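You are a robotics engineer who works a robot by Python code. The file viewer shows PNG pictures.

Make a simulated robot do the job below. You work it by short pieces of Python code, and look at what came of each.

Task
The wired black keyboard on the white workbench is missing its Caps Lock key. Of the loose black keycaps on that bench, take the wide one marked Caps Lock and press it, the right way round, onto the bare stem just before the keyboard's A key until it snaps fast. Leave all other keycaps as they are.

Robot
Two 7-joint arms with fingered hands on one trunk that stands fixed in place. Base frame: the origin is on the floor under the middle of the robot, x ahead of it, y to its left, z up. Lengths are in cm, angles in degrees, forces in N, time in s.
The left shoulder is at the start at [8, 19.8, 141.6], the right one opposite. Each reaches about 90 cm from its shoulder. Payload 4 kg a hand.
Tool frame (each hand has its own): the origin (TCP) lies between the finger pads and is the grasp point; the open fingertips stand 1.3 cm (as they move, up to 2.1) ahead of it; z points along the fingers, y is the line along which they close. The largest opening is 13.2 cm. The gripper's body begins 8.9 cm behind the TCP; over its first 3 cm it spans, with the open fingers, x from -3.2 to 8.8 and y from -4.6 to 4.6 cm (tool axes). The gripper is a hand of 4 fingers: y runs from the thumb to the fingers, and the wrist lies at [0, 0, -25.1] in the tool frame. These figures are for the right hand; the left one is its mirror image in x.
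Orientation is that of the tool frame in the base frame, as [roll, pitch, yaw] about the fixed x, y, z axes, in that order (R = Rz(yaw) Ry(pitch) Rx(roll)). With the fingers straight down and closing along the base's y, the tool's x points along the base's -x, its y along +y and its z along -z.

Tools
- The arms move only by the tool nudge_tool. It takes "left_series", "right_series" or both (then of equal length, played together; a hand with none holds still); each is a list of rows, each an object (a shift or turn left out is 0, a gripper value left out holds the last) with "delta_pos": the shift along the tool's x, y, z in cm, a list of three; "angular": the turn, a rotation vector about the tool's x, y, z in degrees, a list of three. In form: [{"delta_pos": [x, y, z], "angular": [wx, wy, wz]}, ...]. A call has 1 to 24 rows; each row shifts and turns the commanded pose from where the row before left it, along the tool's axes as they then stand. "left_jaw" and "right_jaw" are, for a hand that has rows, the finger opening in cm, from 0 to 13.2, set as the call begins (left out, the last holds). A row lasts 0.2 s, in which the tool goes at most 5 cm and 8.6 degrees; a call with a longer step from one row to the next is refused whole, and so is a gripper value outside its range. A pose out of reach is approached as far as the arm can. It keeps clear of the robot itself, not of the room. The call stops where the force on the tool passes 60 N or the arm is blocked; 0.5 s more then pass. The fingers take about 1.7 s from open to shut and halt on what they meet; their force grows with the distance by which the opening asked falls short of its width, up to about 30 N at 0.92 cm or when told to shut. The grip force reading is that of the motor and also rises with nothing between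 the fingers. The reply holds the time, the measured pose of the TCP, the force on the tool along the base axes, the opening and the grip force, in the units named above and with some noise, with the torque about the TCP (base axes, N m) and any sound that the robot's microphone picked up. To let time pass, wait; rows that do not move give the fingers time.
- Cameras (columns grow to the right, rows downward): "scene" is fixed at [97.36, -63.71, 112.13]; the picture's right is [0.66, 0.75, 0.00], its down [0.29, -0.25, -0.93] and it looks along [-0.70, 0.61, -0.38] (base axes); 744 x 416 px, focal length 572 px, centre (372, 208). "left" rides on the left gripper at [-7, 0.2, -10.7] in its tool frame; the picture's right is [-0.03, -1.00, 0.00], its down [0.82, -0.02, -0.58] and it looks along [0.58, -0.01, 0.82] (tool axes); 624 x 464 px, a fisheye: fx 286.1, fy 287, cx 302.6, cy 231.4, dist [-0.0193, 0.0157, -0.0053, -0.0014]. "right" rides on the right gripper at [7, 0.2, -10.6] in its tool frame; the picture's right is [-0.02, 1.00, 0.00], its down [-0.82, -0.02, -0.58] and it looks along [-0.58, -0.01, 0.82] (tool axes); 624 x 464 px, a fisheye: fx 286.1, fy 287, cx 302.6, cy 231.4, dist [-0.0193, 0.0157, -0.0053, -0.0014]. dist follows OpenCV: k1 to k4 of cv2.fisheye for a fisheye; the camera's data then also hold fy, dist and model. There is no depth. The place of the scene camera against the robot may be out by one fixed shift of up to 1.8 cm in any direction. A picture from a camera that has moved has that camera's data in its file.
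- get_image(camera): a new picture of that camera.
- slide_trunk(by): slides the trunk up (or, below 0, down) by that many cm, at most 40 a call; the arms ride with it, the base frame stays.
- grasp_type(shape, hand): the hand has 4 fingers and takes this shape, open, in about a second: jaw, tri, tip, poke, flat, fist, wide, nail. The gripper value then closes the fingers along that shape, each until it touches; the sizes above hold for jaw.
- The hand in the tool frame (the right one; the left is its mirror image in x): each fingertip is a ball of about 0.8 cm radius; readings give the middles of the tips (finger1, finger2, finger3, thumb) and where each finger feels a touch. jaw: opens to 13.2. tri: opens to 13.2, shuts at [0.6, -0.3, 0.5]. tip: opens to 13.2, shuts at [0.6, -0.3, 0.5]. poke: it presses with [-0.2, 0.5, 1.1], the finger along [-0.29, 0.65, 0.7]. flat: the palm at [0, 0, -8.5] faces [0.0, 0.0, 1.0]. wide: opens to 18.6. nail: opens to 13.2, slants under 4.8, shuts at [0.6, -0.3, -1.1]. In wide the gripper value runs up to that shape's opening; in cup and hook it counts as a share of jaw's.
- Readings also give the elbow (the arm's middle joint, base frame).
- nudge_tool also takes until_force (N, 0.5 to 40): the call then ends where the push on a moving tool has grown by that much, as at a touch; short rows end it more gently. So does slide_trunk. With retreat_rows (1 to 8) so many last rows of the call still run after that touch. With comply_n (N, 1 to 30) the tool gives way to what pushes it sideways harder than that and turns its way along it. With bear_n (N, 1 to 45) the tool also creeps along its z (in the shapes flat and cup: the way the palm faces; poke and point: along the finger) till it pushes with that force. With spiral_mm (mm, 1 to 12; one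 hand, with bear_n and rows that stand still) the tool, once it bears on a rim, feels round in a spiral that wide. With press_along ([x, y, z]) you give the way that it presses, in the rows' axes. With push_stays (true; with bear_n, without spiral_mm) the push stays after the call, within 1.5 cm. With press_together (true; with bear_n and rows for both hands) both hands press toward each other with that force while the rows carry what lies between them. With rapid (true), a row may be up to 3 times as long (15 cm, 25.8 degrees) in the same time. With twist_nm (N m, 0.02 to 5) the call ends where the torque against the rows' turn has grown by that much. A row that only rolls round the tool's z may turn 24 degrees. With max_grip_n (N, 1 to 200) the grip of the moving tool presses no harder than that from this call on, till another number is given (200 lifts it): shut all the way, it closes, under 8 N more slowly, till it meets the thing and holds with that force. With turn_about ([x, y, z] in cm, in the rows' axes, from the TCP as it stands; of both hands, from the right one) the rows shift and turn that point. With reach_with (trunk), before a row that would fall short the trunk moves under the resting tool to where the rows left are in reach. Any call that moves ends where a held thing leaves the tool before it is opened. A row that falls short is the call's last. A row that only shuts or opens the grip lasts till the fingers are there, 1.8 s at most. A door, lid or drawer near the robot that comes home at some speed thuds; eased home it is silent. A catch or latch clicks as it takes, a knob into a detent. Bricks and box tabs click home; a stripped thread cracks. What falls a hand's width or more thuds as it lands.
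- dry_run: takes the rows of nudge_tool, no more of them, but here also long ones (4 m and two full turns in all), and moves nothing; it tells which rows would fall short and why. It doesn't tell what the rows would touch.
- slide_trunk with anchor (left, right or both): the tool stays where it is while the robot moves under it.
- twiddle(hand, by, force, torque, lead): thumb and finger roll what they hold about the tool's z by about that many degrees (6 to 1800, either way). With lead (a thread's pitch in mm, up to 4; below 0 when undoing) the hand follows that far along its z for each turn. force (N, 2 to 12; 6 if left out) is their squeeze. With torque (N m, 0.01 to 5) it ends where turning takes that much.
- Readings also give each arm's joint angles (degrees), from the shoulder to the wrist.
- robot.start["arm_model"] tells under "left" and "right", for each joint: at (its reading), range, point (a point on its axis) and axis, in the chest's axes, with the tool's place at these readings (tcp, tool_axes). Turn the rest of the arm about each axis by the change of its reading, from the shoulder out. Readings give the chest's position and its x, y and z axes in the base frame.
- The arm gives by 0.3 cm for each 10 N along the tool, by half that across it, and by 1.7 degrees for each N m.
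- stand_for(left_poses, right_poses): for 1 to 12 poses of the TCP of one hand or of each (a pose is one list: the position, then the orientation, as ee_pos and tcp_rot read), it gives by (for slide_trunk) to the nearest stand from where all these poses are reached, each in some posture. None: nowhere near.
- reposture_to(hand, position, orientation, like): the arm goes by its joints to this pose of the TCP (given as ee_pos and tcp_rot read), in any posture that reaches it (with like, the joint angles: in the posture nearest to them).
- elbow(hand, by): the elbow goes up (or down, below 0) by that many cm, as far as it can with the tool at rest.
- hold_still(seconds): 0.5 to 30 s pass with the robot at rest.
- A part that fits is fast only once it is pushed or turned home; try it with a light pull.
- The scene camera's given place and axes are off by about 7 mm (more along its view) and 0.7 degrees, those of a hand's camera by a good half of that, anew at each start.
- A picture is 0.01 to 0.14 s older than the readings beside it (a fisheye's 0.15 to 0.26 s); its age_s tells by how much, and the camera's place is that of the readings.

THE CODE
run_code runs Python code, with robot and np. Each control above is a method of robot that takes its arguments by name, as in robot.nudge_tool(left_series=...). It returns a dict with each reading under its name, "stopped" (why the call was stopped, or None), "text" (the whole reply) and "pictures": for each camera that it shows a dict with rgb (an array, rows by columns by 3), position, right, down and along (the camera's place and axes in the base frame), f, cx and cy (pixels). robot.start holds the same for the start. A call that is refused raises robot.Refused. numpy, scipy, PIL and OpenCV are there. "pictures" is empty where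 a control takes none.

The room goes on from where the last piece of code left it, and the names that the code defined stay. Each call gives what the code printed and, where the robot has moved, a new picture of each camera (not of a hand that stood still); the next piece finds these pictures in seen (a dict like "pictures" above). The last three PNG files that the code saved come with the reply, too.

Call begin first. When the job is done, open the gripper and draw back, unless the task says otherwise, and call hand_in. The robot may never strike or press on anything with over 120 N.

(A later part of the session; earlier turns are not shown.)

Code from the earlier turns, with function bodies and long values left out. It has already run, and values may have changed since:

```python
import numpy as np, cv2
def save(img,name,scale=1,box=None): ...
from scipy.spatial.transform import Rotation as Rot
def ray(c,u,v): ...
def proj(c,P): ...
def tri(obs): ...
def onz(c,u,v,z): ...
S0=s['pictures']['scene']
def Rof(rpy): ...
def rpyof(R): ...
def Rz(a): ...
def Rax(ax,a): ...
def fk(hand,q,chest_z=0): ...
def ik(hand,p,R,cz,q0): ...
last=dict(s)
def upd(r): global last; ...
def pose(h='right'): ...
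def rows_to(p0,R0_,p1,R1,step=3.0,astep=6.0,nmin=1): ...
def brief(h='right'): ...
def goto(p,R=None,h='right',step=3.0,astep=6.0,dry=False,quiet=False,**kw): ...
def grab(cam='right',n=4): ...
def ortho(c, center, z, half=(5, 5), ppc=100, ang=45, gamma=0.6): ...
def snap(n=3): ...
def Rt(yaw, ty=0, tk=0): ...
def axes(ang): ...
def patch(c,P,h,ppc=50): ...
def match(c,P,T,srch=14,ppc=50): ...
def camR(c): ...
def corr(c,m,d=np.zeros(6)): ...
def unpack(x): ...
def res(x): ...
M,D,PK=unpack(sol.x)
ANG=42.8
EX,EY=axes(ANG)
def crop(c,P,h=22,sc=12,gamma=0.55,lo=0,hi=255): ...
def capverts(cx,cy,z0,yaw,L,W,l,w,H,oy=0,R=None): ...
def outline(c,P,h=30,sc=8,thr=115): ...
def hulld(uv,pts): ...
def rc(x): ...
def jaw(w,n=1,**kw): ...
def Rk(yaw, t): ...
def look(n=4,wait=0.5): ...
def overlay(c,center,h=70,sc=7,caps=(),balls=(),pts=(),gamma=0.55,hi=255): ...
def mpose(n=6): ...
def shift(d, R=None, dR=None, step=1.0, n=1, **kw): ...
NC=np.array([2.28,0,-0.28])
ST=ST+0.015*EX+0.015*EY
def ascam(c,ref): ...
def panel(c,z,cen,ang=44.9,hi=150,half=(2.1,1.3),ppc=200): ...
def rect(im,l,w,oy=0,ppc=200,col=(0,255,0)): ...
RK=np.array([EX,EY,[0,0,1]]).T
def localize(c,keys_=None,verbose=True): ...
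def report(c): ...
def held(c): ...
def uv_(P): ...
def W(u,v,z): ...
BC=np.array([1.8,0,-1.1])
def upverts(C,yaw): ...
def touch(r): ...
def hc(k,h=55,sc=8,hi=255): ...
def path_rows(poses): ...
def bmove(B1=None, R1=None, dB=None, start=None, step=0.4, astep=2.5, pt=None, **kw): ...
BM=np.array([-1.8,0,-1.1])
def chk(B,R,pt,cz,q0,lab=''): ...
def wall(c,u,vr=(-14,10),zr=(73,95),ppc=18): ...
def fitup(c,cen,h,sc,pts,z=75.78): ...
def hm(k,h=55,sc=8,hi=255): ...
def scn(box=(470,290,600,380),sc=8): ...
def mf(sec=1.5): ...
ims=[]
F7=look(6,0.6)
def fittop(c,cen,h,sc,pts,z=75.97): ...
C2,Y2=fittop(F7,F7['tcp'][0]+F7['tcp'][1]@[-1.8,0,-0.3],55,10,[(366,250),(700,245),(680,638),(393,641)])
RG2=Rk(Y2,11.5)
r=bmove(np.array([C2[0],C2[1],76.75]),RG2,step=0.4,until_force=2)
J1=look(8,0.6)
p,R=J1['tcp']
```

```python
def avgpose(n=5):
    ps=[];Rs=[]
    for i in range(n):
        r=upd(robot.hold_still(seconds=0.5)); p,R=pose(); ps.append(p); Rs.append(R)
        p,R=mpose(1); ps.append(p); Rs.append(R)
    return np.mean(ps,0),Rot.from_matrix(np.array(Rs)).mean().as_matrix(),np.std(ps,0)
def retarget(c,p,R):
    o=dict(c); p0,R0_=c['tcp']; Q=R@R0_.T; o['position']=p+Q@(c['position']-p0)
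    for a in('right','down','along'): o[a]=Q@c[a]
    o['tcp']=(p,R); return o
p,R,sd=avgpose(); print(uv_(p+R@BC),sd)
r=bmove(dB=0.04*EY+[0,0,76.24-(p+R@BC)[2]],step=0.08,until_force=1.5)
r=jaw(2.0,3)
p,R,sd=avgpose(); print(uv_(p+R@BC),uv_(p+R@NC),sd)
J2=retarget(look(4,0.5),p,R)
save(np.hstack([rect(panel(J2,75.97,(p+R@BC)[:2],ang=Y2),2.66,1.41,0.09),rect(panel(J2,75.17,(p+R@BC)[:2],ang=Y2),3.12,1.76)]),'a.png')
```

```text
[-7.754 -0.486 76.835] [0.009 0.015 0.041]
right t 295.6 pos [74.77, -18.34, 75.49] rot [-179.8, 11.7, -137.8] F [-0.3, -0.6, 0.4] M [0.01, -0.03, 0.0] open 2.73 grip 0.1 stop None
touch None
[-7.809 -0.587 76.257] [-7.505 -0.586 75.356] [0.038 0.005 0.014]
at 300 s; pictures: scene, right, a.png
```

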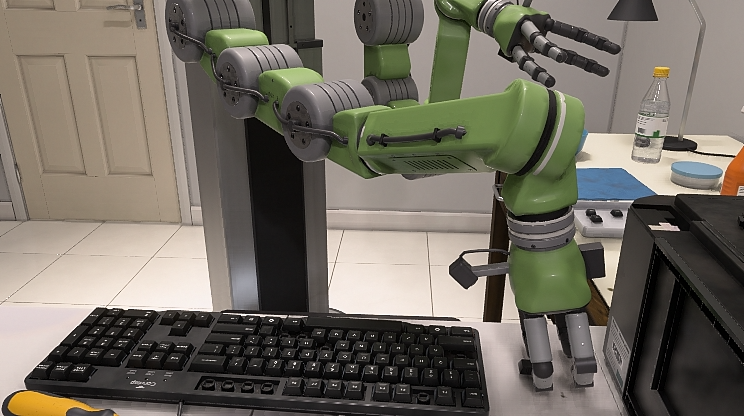

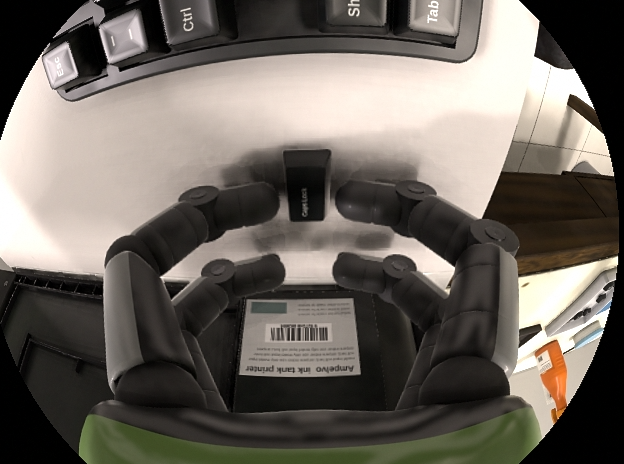

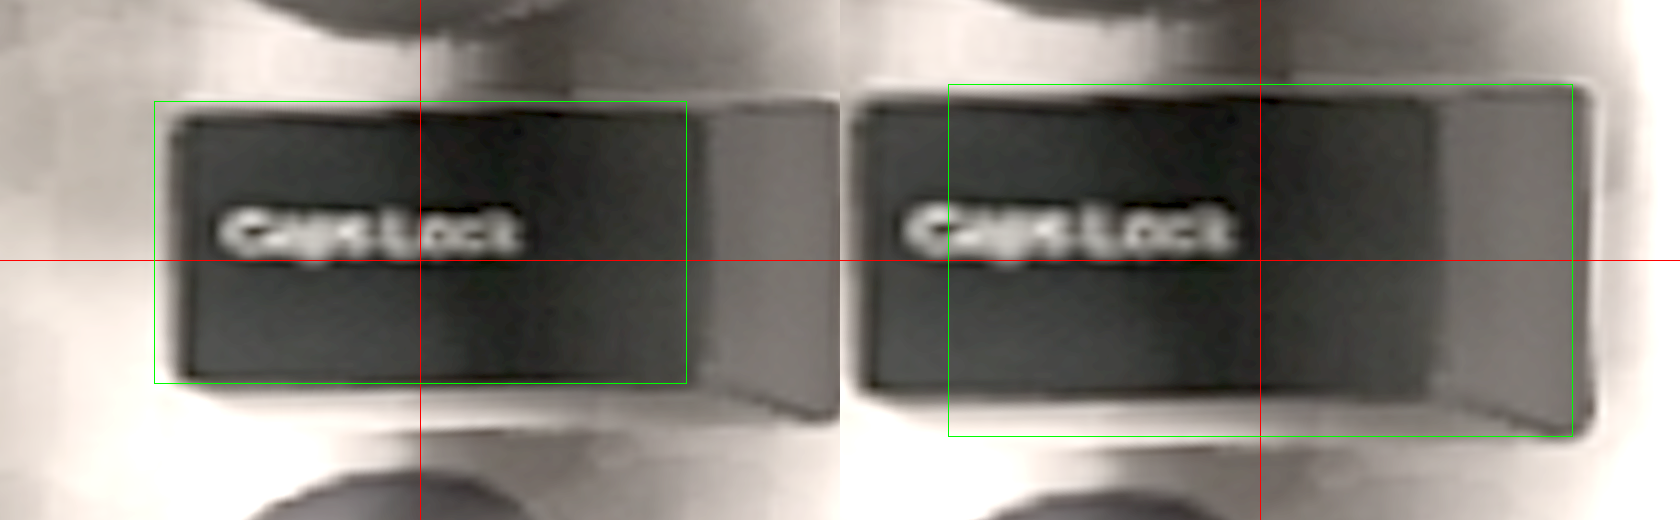

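```python
r=jaw(0.0,6,max_grip_n=1.5); print(last['right_fingertips'],touch(r),last['right_opening'],last['right_grip_force'])
J3=retarget(look(4,0.5),*J2['tcp'])
r=bmove(dB=[0,0,0.4],step=0.1)
J4=retarget(look(4,0.5),*J2['tcp'])
r=bmove(dB=2.0*EX+0.4*EY,step=0.5,until_force=3)
r=upd(robot.hold_still(seconds=6)); print(touch(r))
J5=retarget(look(4,0.5),*J2['tcp'])
p,R=J2['tcp']; cen2=(p+R@BC)[:2]
save(np.vstack([np.hstack([rect(panel(k,75.97,cen2,ang=Y2,half=(2.3,1.2),ppc=180),2.66,1.41,0.09,180),rect(panel(k,75.17,cen2,ang=Y2,half=(2.3,1.2),ppc=180),3.12,1.76,0,180)]) for k in (J3,J4,J5)]),'a.png')
```

```text
[[1.79, 1.33, -1.03], [-1.79, 0.68, -1.09], [-1.83, -0.76, -1.09], [1.84, -1.47, -0.99]] [[2.09, 0.63, -0.52], None, None, [2.12, -0.91, -0.58]] 0.65 1.7
right t 303.9 pos [74.68, -18.43, 75.99] rot [-179.7, 11.7, -137.8] F [-0.1, -0.5, -0.4] M [0.02, 0.02, -0.01] open 0.64 grip 1.1 stop None
touch [[2.08, 0.68, -0.6], None, None, [2.05, -0.93, -0.52]]
right t 305.9 pos [73.6, -19.95, 75.98] rot [-179.7, 11.7, -137.8] F [0.5, 0.0, 0.4] M [0.02, 0.01, 0.01] open 0.64 grip 1.8 stop None
touch [[2.09, 0.72, -0.61], None, None, [2.11, -0.89, -0.58]]
[[2.08, 0.72, -0.64], None, None, [2.12, -0.85, -0.56]]
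at 312 s; pictures: scene, right, a.png
```

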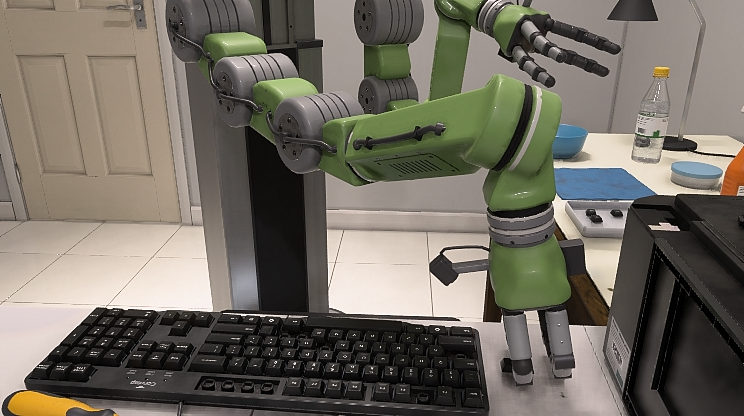

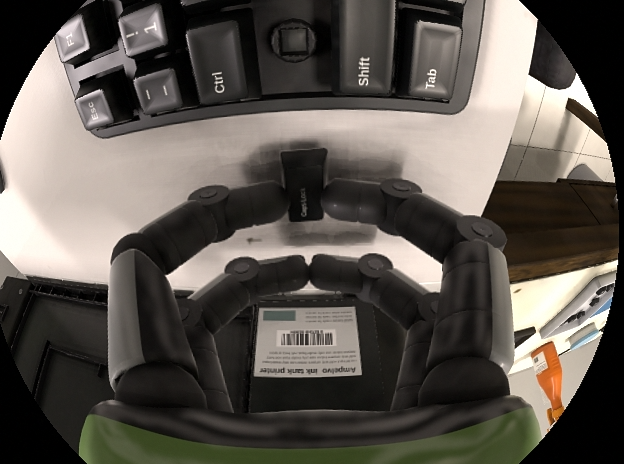

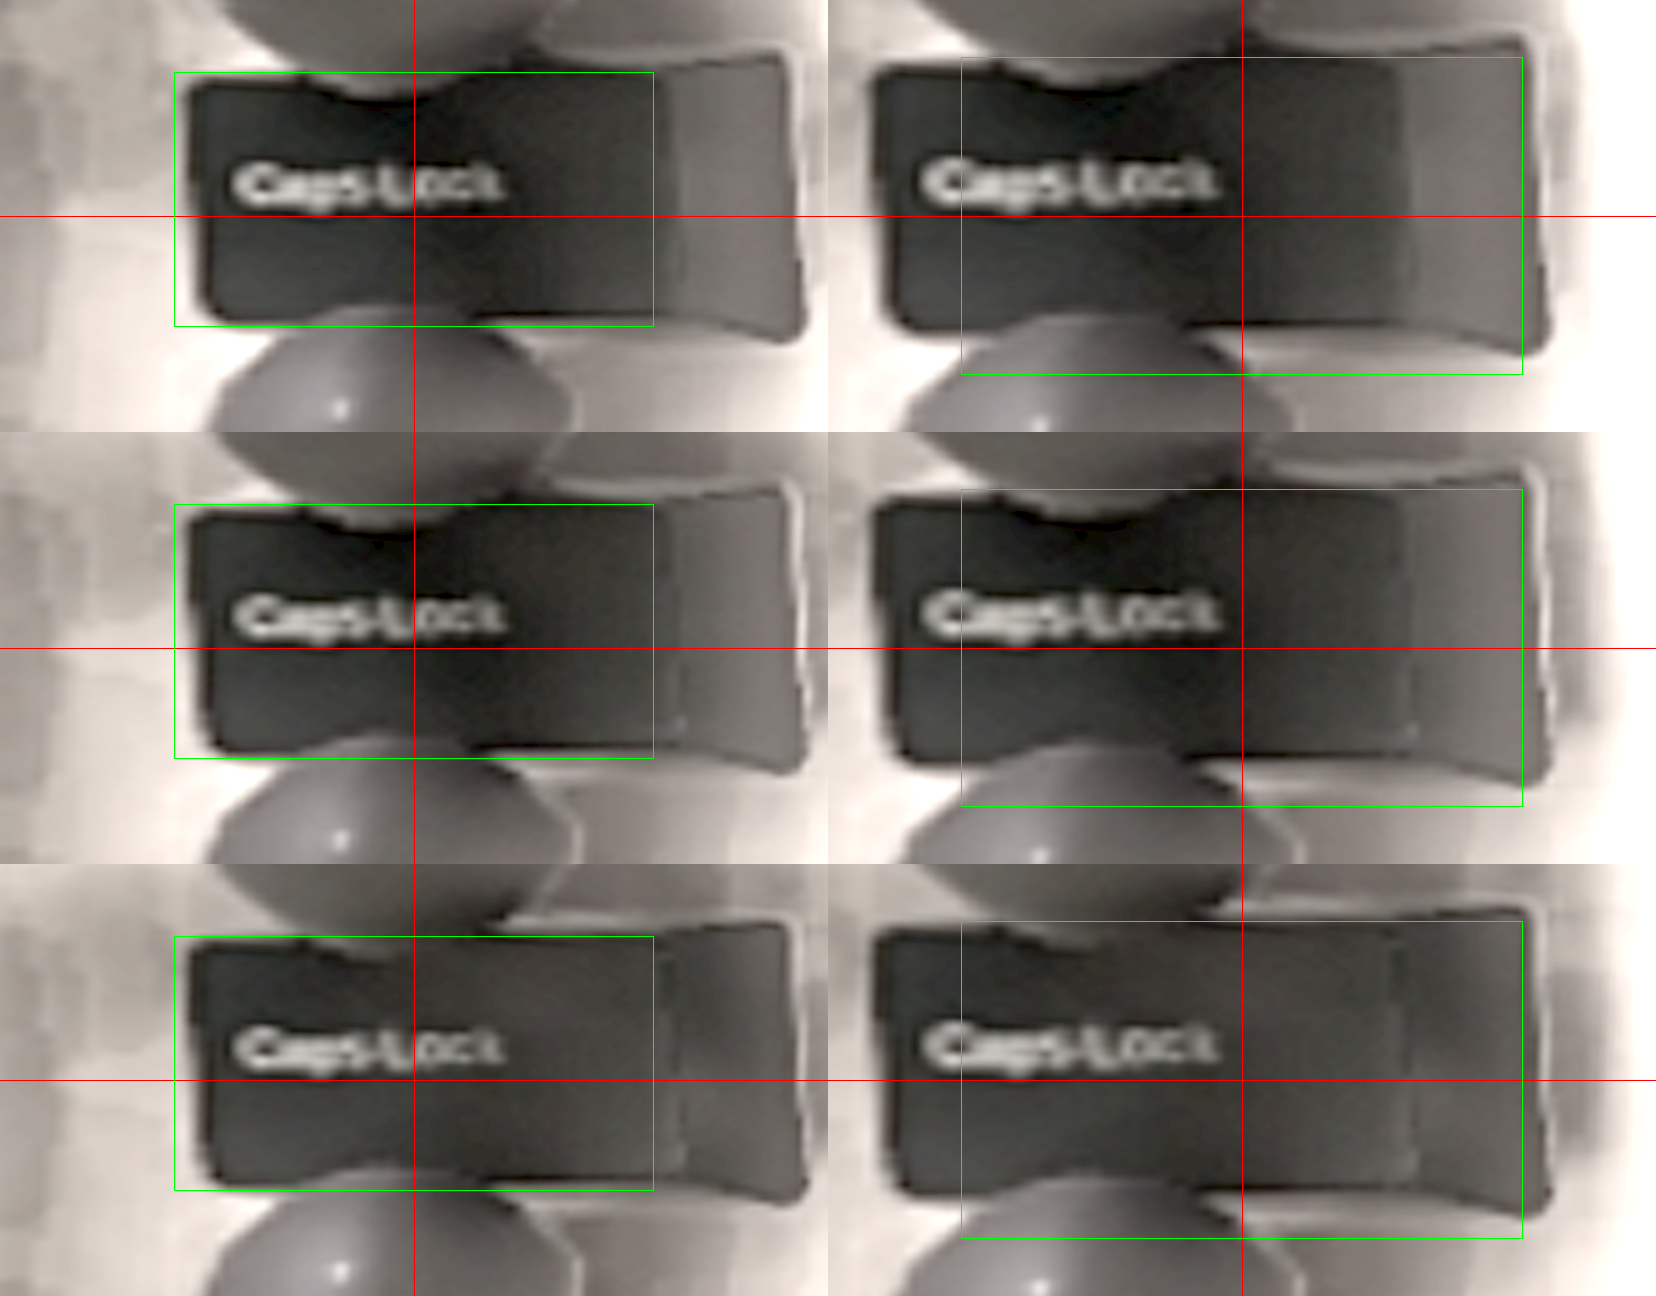

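```python
pG,RGr=J2['tcp']; a1,a2=axes(Y2)
b1,b2=axes(Y2+1.3); Q=Rax(b1,4.0)@np.array([b1,b2,[0,0,1]]).T     # front side down
capR=RGr.T@Q
capB=RGr.T@(np.array([*cen2,75.17])+0.11*a1+0.075*a2-pG)   # centre of the rim plane
capT=capB+0.8*capR[:,2]
print(capB,capT,Q)
def report(c):
    p,R=c['tcp']; b=uv_(p+R@capB); post=uv_(p+R@(capB-0.2*capR[:,2])); e=Rot.from_matrix(RK.T@R@capR).as_rotvec(degrees=True)
    nz=min((p+R@[2.28,s_*0.9,-0.25])[2] for s_ in(-1,1))
    print('rim centre',b,'post',post,'turn',e,'nail z',round(nz,3)); return b,e,nz
RP=Rz(42.8-(Y2+1.3))@RGr
p,R=mpose()
r=bmove(W(-5.6,0,77.95),RP,pt=capB,start=(p,R),step=0.25)
r=bmove(W(0,0,77.95),RP,pt=capB,step=0.3)
c=localize(look(4,0.6)); report(c); K1=c
save(overlay(c,c['tcp'][0]+c['tcp'][1]@[3,0,0],90,7,caps=[held(c)],pts=[ST,PK['A'],PK['Q'],PK['X']],hi=170),'a.png')
```

```text
[ 2.128 -0.069 -0.058] [ 1.967 -0.018 -0.84 ] [[-0.726  0.686 -0.048]
 [-0.687 -0.725  0.051]
 [ 0.     0.07   0.998]]
right t 314.7 pos [73.72, -20.19, 78.18] rot [-179.7, 11.7, -138.3] F [-0.2, 0.5, 0.6] M [-0.01, 0.01, 0.0] open 0.64 grip 1.2 stop None
touch [[2.13, 0.7, -0.59], None, None, [2.07, -0.92, -0.59]]
right t 319.1 pos [69.37, -23.81, 78.26] rot [-179.8, 12.1, -138.2] F [-1.0, 0.0, -0.2] M [0.03, -0.01, 0.0] open 0.64 grip 1.3 stop None
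touch [[2.04, 0.7, -0.56], None, None, [2.21, -0.86, -0.62]]
loc ['Q', 'R', 'E', 'A', 'G', 'X', 'Z', 'logo', '1', '2', '3', 'Alt', 'F1', 'F3'] [ 0.066 -0.089  0.057 -0.004  0.041  0.006] rms 0.09
rim centre [-0.045 -0.162 77.98 ] post [-0.047 -0.149 77.781] turn [3.822 0.356 0.073] nail z 78.134
at 320 s; pictures: scene, right, a.png
```

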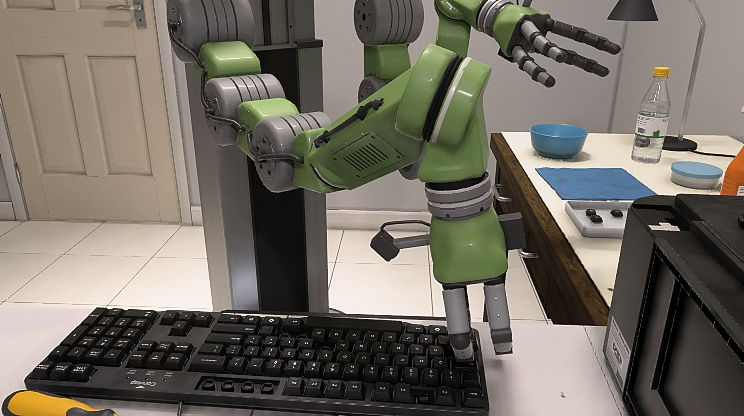

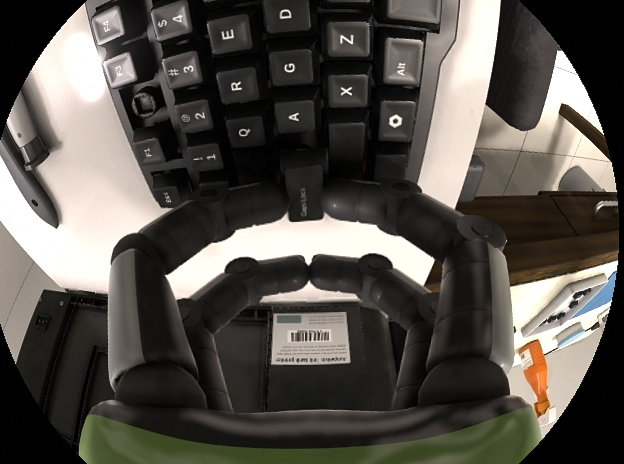

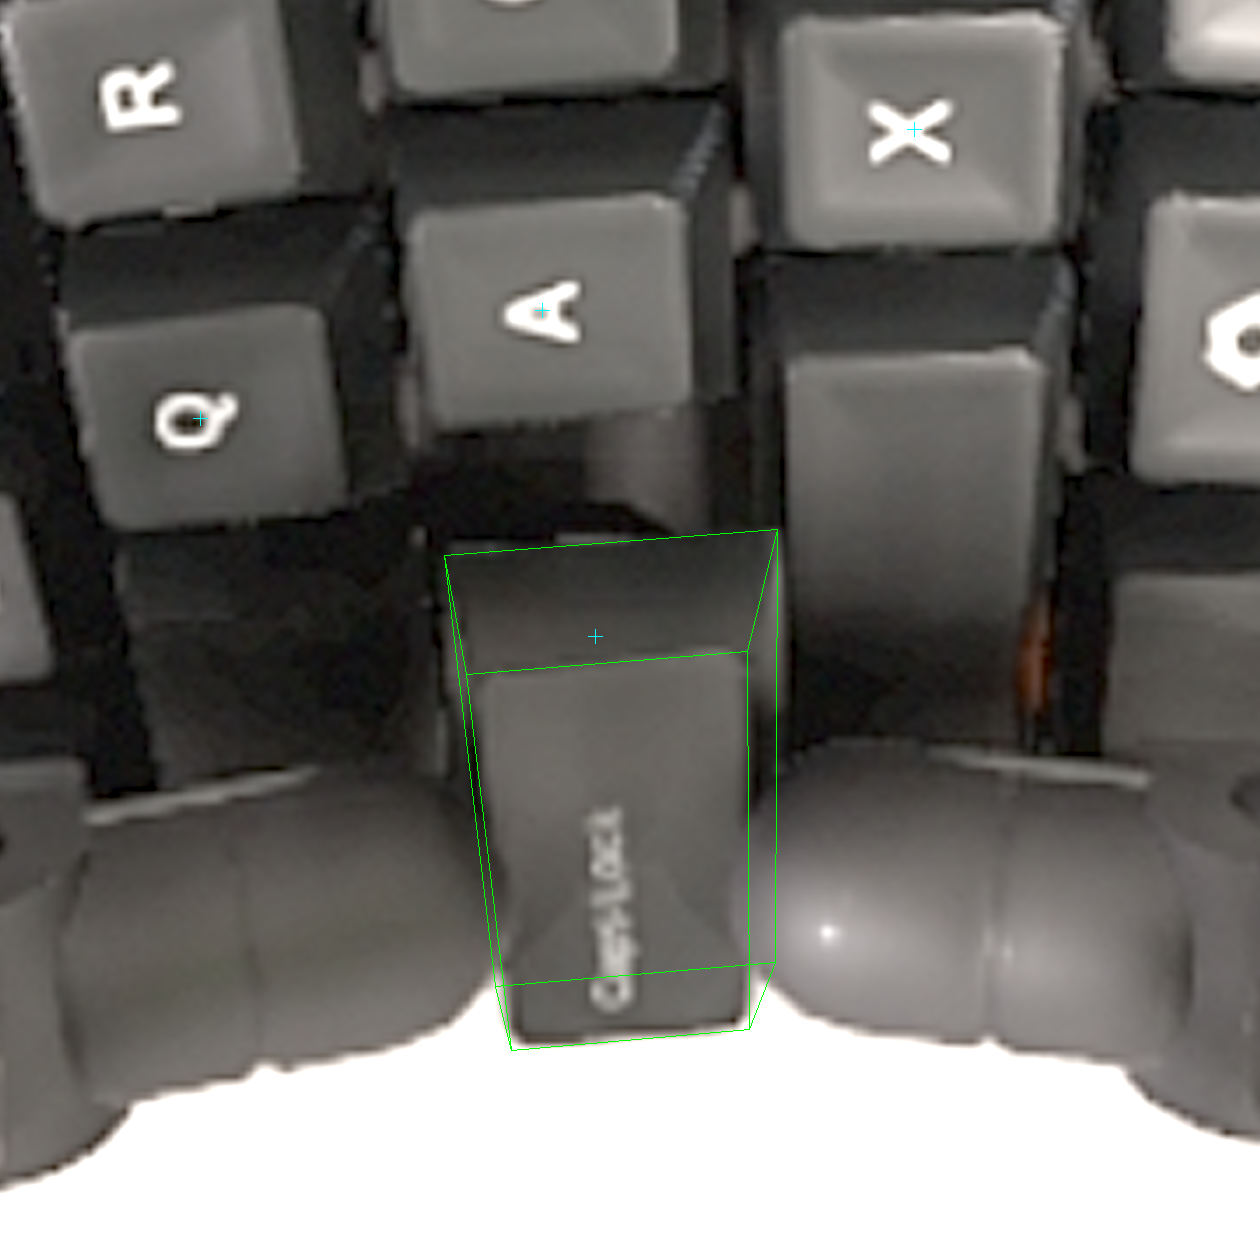

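```python
b,e,nz=report(K1)
r=bmove(dB=-b[0]*EX-(b[1]+0.01)*EY+[0,0,-0.3],pt=capB,step=0.07,until_force=1.2)
c=localize(look(4,0.6)); b,e,nz=report(c)
r=bmove(dB=-b[0]*EX-(b[1]+0.01)*EY+[0,0,77.6-nz],pt=capB,step=0.05,until_force=1.2)
c=localize(look(4,1.2)); b,e,nz=report(c); K2=c; print(last['right_mean force'])
save(overlay(c,c['tcp'][0]+c['tcp'][1]@[3,0,0],90,7,caps=[held(c)],pts=[ST,PK['A'],PK['Q'],PK['X']],hi=170),'a.png')
save(scn((410,305,520,390),10),'b.png')
```

```text
rim centre [-0.045 -0.162 77.98 ] post [-0.047 -0.149 77.781] turn [3.822 0.356 0.073] nail z 78.134
right t 320.8 pos [69.46, -23.9, 78.04] rot [-179.9, 12.2, -138.4] F [-0.3, 0.3, -0.3] M [0.03, 0.01, 0.0] open 0.64 grip 2.3 stop None
touch [[2.09, 0.72, -0.53], None, None, [2.14, -0.9, -0.65]]
loc ['Q', 'R', 'E', 'A', 'G', 'X', 'Z', 'logo', '1', '2', '3', 'Alt', 'F1', 'F3'] [-0.005  0.101  0.012 -0.061  0.015  0.039] rms 0.09
rim centre [-0.037 -0.043 77.722] post [-0.039 -0.03  77.523] turn [3.829 0.399 0.057] nail z 77.876
right t 323.0 pos [69.74, -24.14, 77.92] rot [-179.9, 12.1, -138.3] F [-0.5, -0.4, 1.2] M [-0.02, 0.02, 0.01] open 0.64 grip 1.6 stop None
touch [[2.07, 0.72, -0.63], None, None, [2.13, -0.86, -0.64]]
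loc ['Q', 'R', 'E', 'A', 'G', 'X', 'Z', 'logo', '1', '2', '3', 'Alt', 'F1', 'F3'] [-0.036 -0.034 -0.021  0.012  0.024  0.011] rms 0.1
rim centre [ 0.071  0.173 77.504] post [ 0.069  0.186 77.304] turn [3.834 0.404 0.065] nail z 77.658
[0.05, 0.04, 0.0]
at 324 s; pictures: scene, right, a.png, b.png
```

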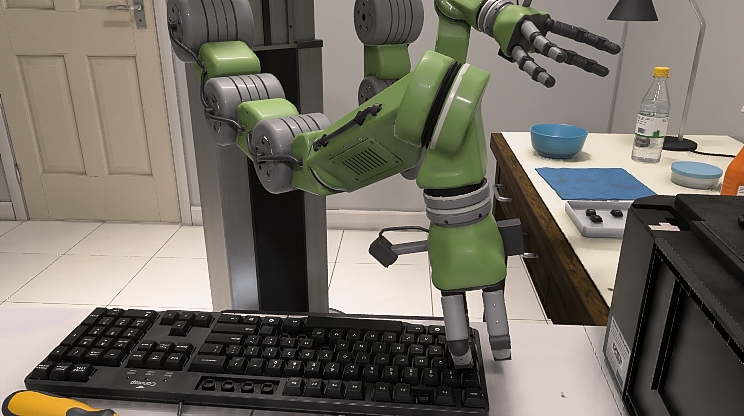

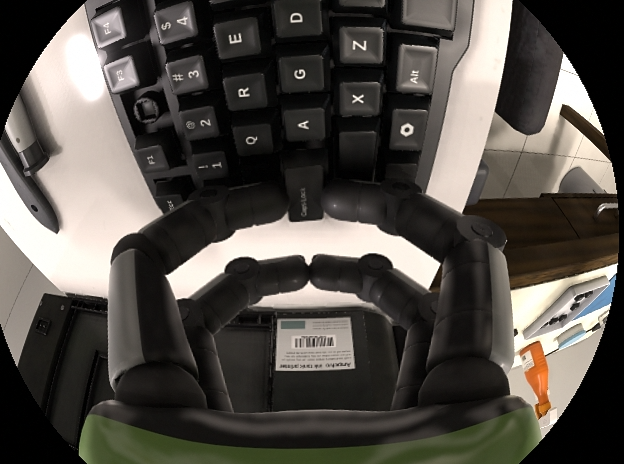

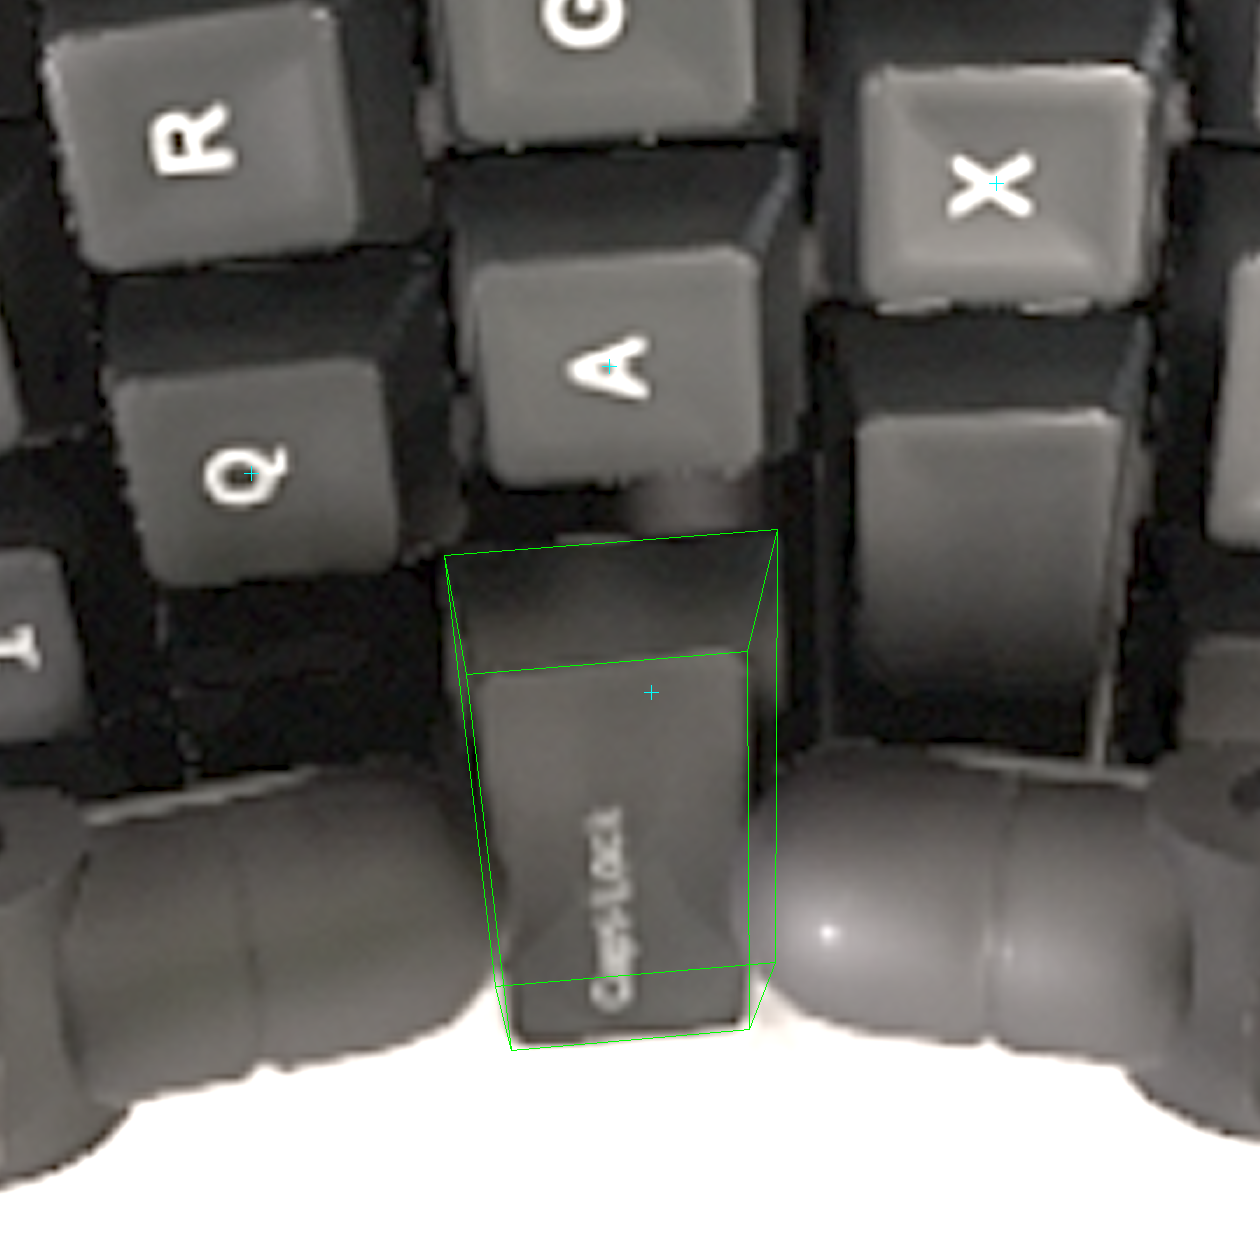

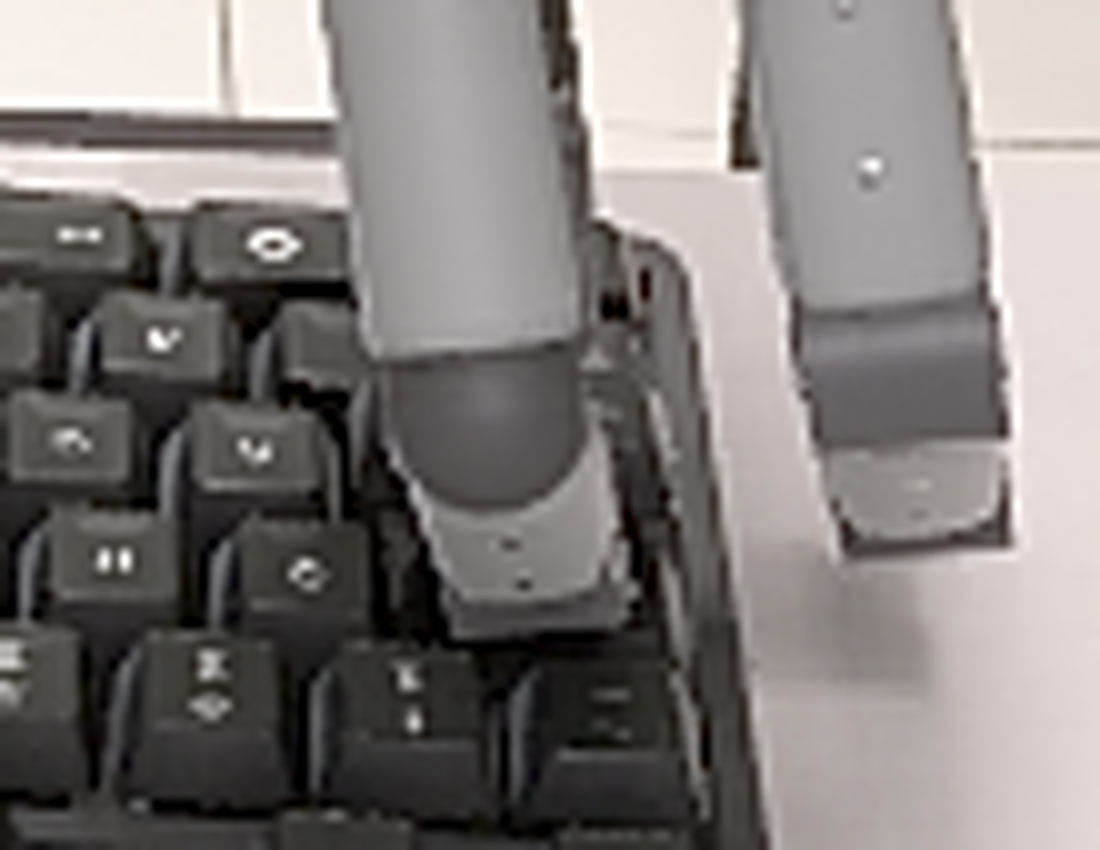

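```python
for i in range(8):
    if max(abs(b[0]),abs(b[1]+0.01))<0.05 and nz<77.68: break
    d=-0.6*b[0]*EX-0.6*(b[1]+0.01)*EY+[0,0,0.5*(77.6-nz)]
    r=bmove(dB=d,pt=capB,step=0.04)
    c=localize(look(3,0.8),verbose=False); b,e,nz=report(c)
K3=c; print(last['right_mean force'])
save(overlay(c,c['tcp'][0]+c['tcp'][1]@[3,0,0],90,7,caps=[held(c)],pts=[ST,PK['A'],PK['Q'],PK['X']],hi=170),'a.png')
```

```text
right t 325.1 pos [69.56, -23.95, 77.63] rot [-179.9, 12.1, -138.3] F [0.0, -0.4, -0.4] M [0.0, -0.02, 0.0] open 0.64 grip 1.6 stop None
touch [[2.15, 0.74, -0.58], None, None, [2.07, -0.92, -0.55]]
rim centre [-0.012 -0.012 77.397] post [-0.013  0.001 77.197] turn [3.854 0.374 0.064] nail z 77.55
[-0.25, 0.15, 0.01]
at 326 s; pictures: scene, a.png
```

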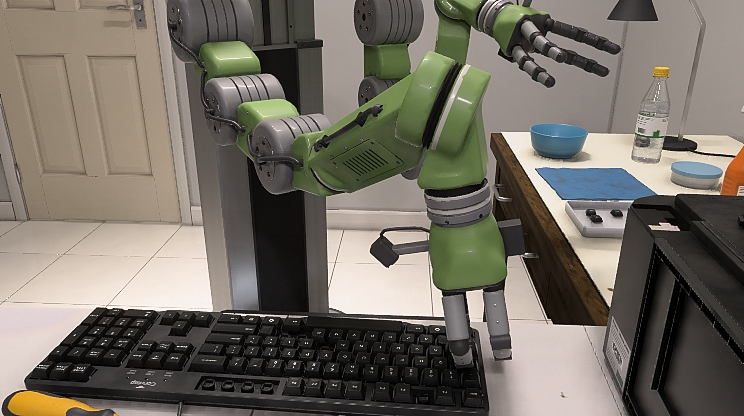

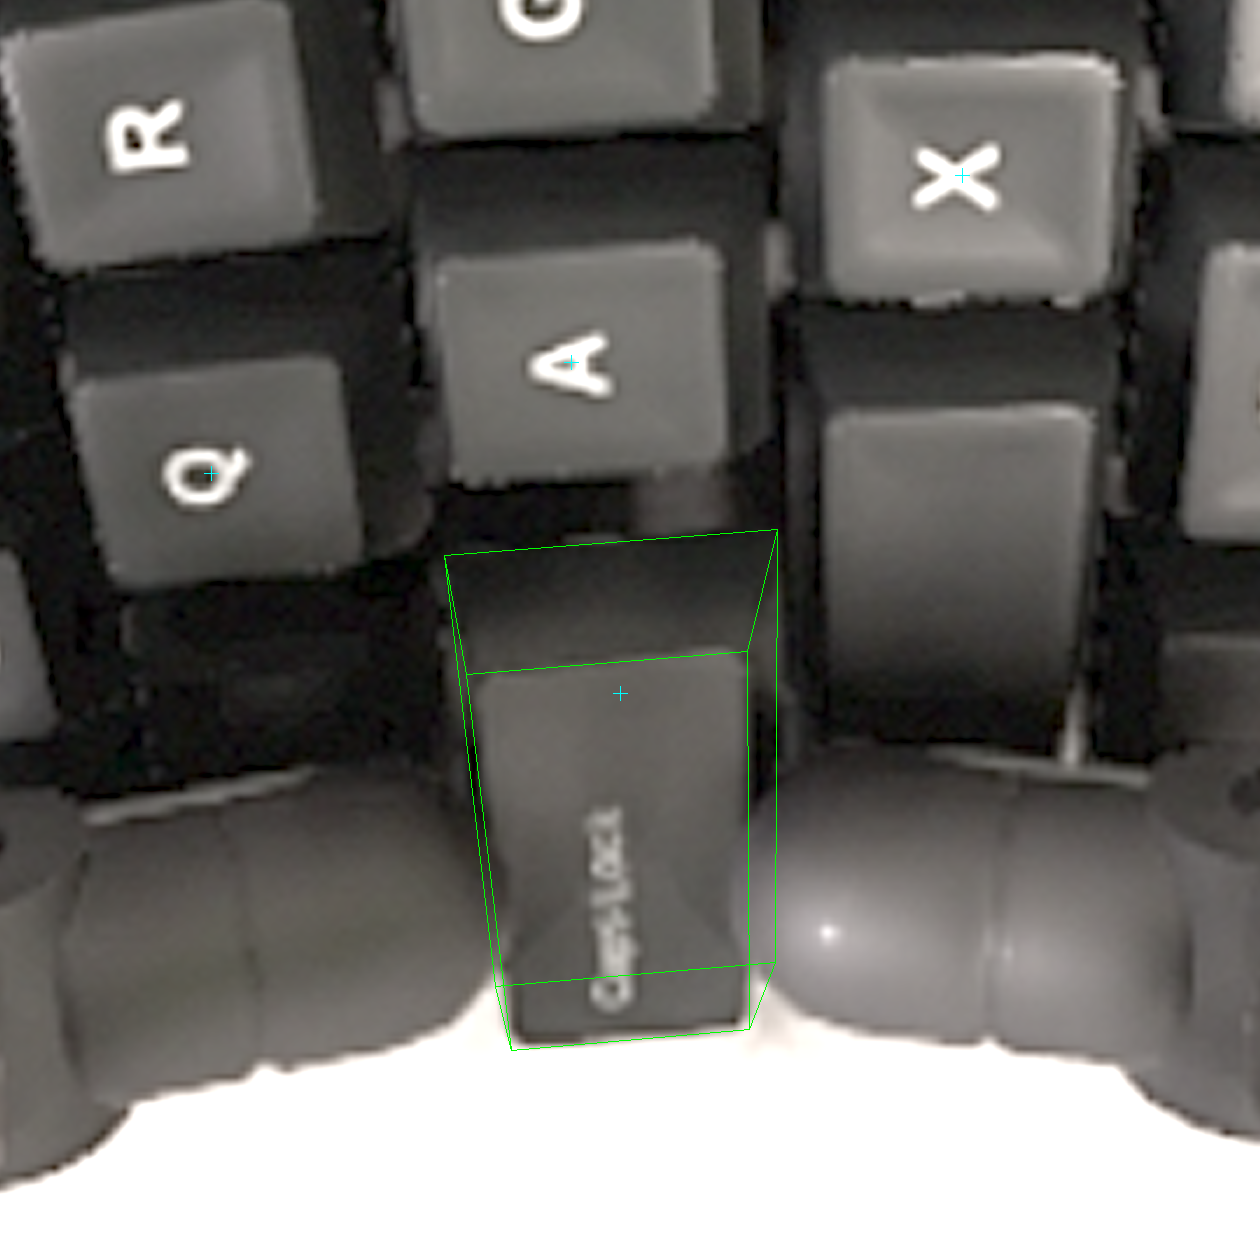

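```python
r=jaw(1.9,5); print(touch(r),[l for l in r['text'].split('\n') if 'sound' in l.lower() or 'heard' in l.lower()])
r=bmove(dB=[0,0,1.2],step=0.3)
r=jaw(4.4,5)
c=localize(look(5,0.6)); K4=c
def slotview(c,z,half=(4,2.6),ppc=170,hi=130):
    im=ortho(c,W(0.6,0,0)[:2],z,half,ppc,ang=ANG,gamma=1).astype(float); im=(255*np.clip(im/hi,0,1)**0.7).astype(np.uint8)
    h,w=im.shape[:2]; f=lambda u,v:(int(w/2+(u-0.6)*ppc),int(h/2-v*ppc))
    cv2.rectangle(im,f(-1.33,0.795),f(1.33,-0.615),(0,255,0),1); cv2.rectangle(im,f(2.0,0.795),f(3.23,-0.615),(0,255,255),1)
    return im
save(slotview(c,77.41),'a.png')
save(scn((410,305,520,390),10),'b.png')
```

```text
None []
right t 329.2 pos [69.52, -23.86, 78.96] rot [-179.8, 12.1, -138.3] F [0.5, 0.3, -0.1] M [0.02, 0.02, 0.0] open 1.96 grip 0.0 stop None
touch None
loc ['Q', 'R', 'E', 'A', 'G', 'X', 'Z', 'logo', '1', '2', '3', 'Alt', 'F1', 'F3', 'Tab', 'Shift', 'Ctrl'] [-0.    -0.072 -0.033  0.038  0.106  0.017] rms 0.18
at 331 s; pictures: scene, right, a.png, b.png
```

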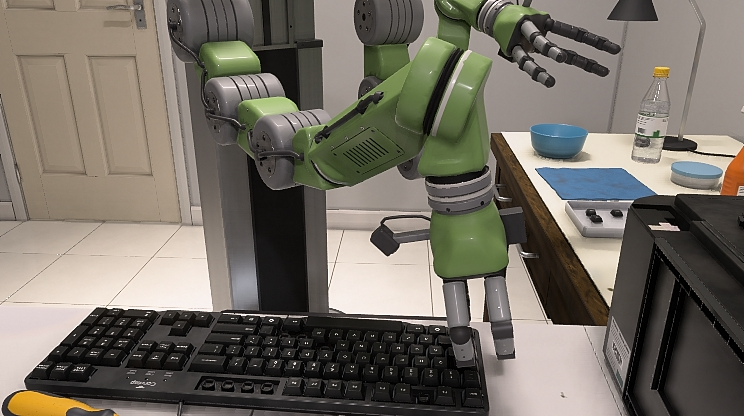

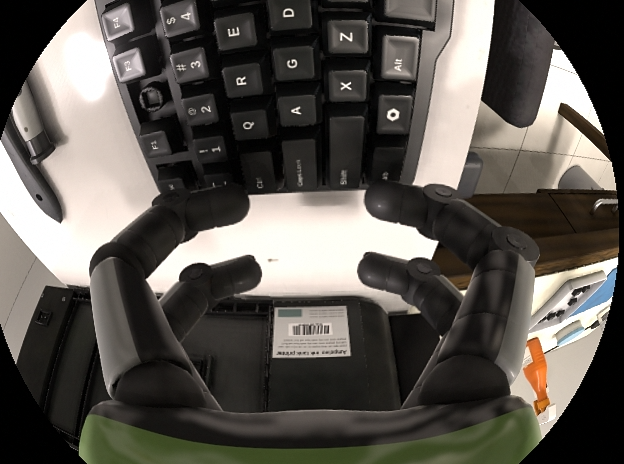

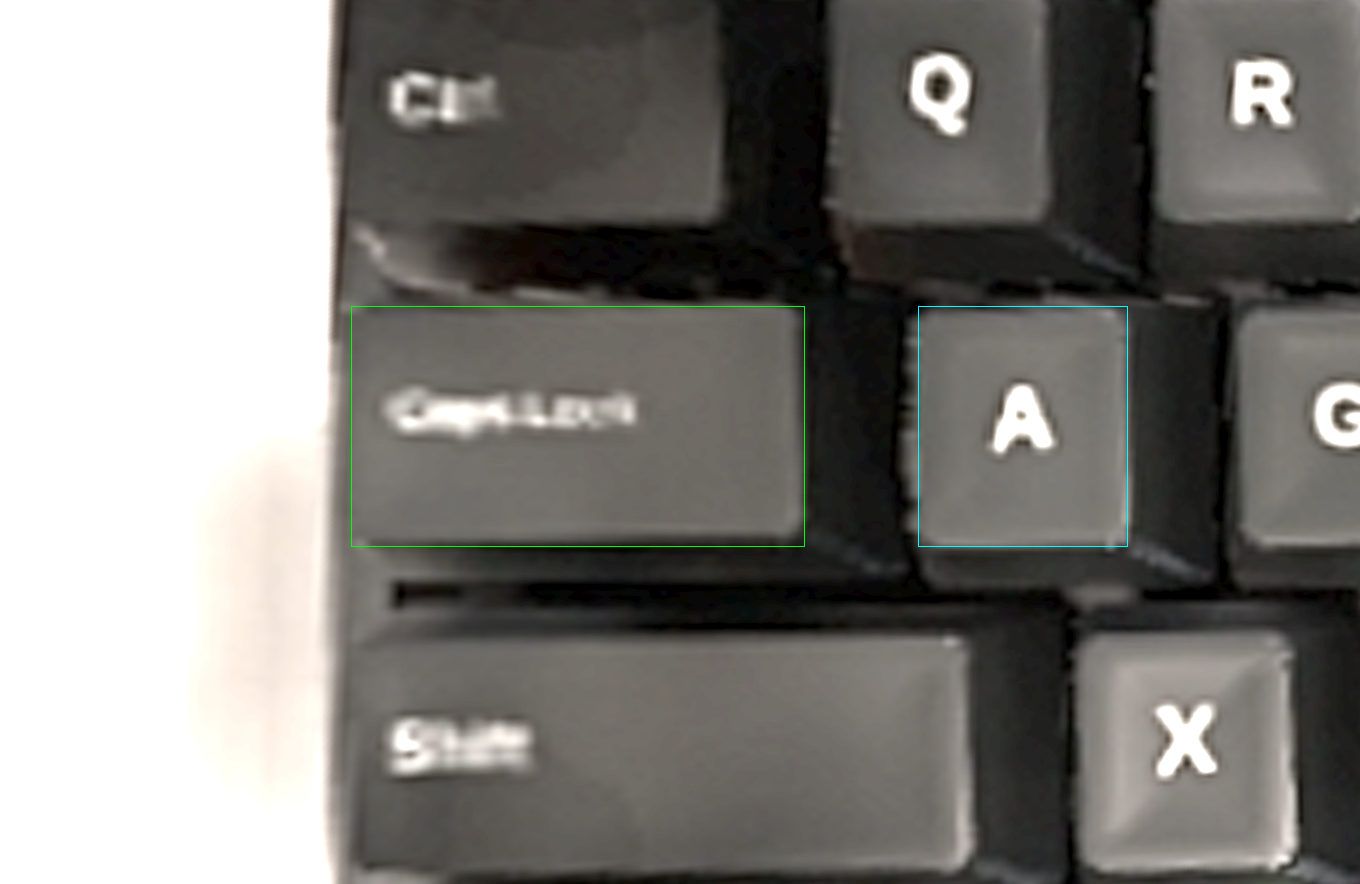

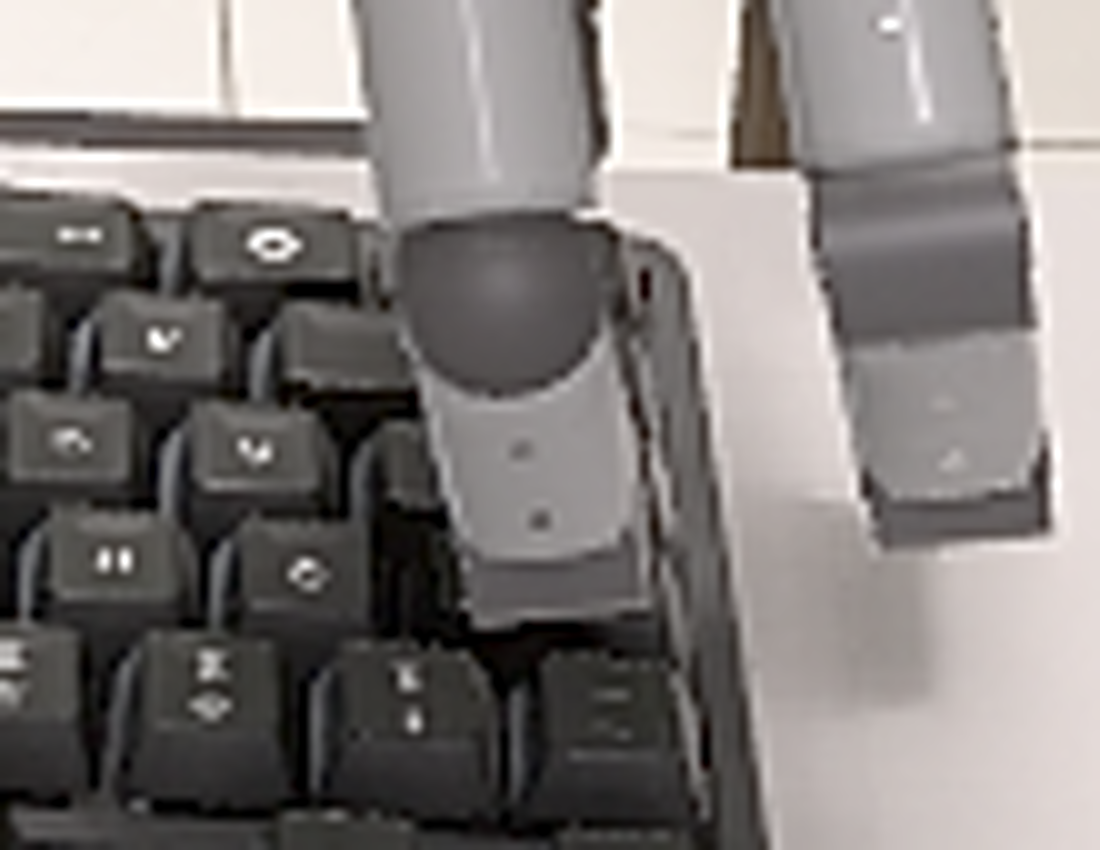

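```python
r=bmove(dB=[0,0,4.5],step=0.8)
RPk=Rk(42.8,1.0)
PKP=np.array([0.12,0.48,1.46])
r=bmove(W(-2,0,82.0),RPk,pt=PKP,step=0.8)
K5=localize(look(5,0.6)); save(slotview(K5,77.41),'a.png')
S1=grab('scene',4)
save(np.hstack([cv2.resize((255*(k['rgb'][320:385,420:500]/255)**0.55).astype(np.uint8),None,fx=10,fy=10,interpolation=cv2.INTER_CUBIC) for k in (S0,S1)]),'b.png')
r=upd(robot.grasp_type(shape='poke',hand='right')); print(last['right_fingertips'])
r=bmove(W(0,0.03,78.6),RPk,pt=PKP,step=0.5,until_force=2)
c=localize(look(4,0.6)); p,R=c['tcp']; print(uv_(p+R@PKP),rpyof(R),last['right_joint angles'])
save(overlay(c,p+R@[1.5,0,1],90,7,pts=[p+R@PKP,W(0,0,77.41)],balls=[p+R@[0.17,0.36,0.49]],hi=170),'c.png')
```

```text
right t 333.0 pos [69.58, -23.77, 83.4] rot [180.0, 12.1, -138.3] F [-1.2, 0.8, 0.1] M [0.03, 0.0, 0.0] open 4.16 grip 0.1 stop None
touch None
right t 334.5 pos [70.02, -24.36, 83.21] rot [179.8, 0.8, -137.5] F [-0.9, 0.4, 0.6] M [0.01, -0.03, 0.01] open 4.16 grip 0.0 stop None
touch None
loc ['Q', 'R', 'E', 'A', 'G', 'D', 'X', 'Z', 'logo', '1', '2', '3', '4', 'Alt', 'F1', 'F3', 'Tab', 'Shift', 'Ctrl'] [-0.105 -0.054 -0.015 -0.011 -0.03   0.081] rms 0.13
[[1.81, 0.96, -3.16], [-1.79, 0.99, -3.03], [-1.82, -0.93, -3.08], [0.17, 0.36, 0.53]]
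right t 338.9 pos [68.34, -25.73, 80.02] rot [179.9, 1.0, -137.0] F [-0.3, 0.3, 1.0] M [0.04, 0.0, 0.02] open 0.0 grip 0.1 stop None
touch None
loc ['Q', 'R', 'E', 'W', 'A', 'G', 'D', 'F', 'X', 'Z', 'C', 'logo', '1', '2', '3', '4', '5', 'Alt', 'F1', 'F3'] [ 0.038  0.108 -0.037  0.032 -0.05   0.013] rms 0.08
[ 0.072  0.038 78.544] [ 179.947    0.917 -136.957] [6.0, 53.6, 24.7, 35.2, 120.5, 148.2, -19.1]
at 340 s; pictures: scene, right, a.png, b.png, c.png
```

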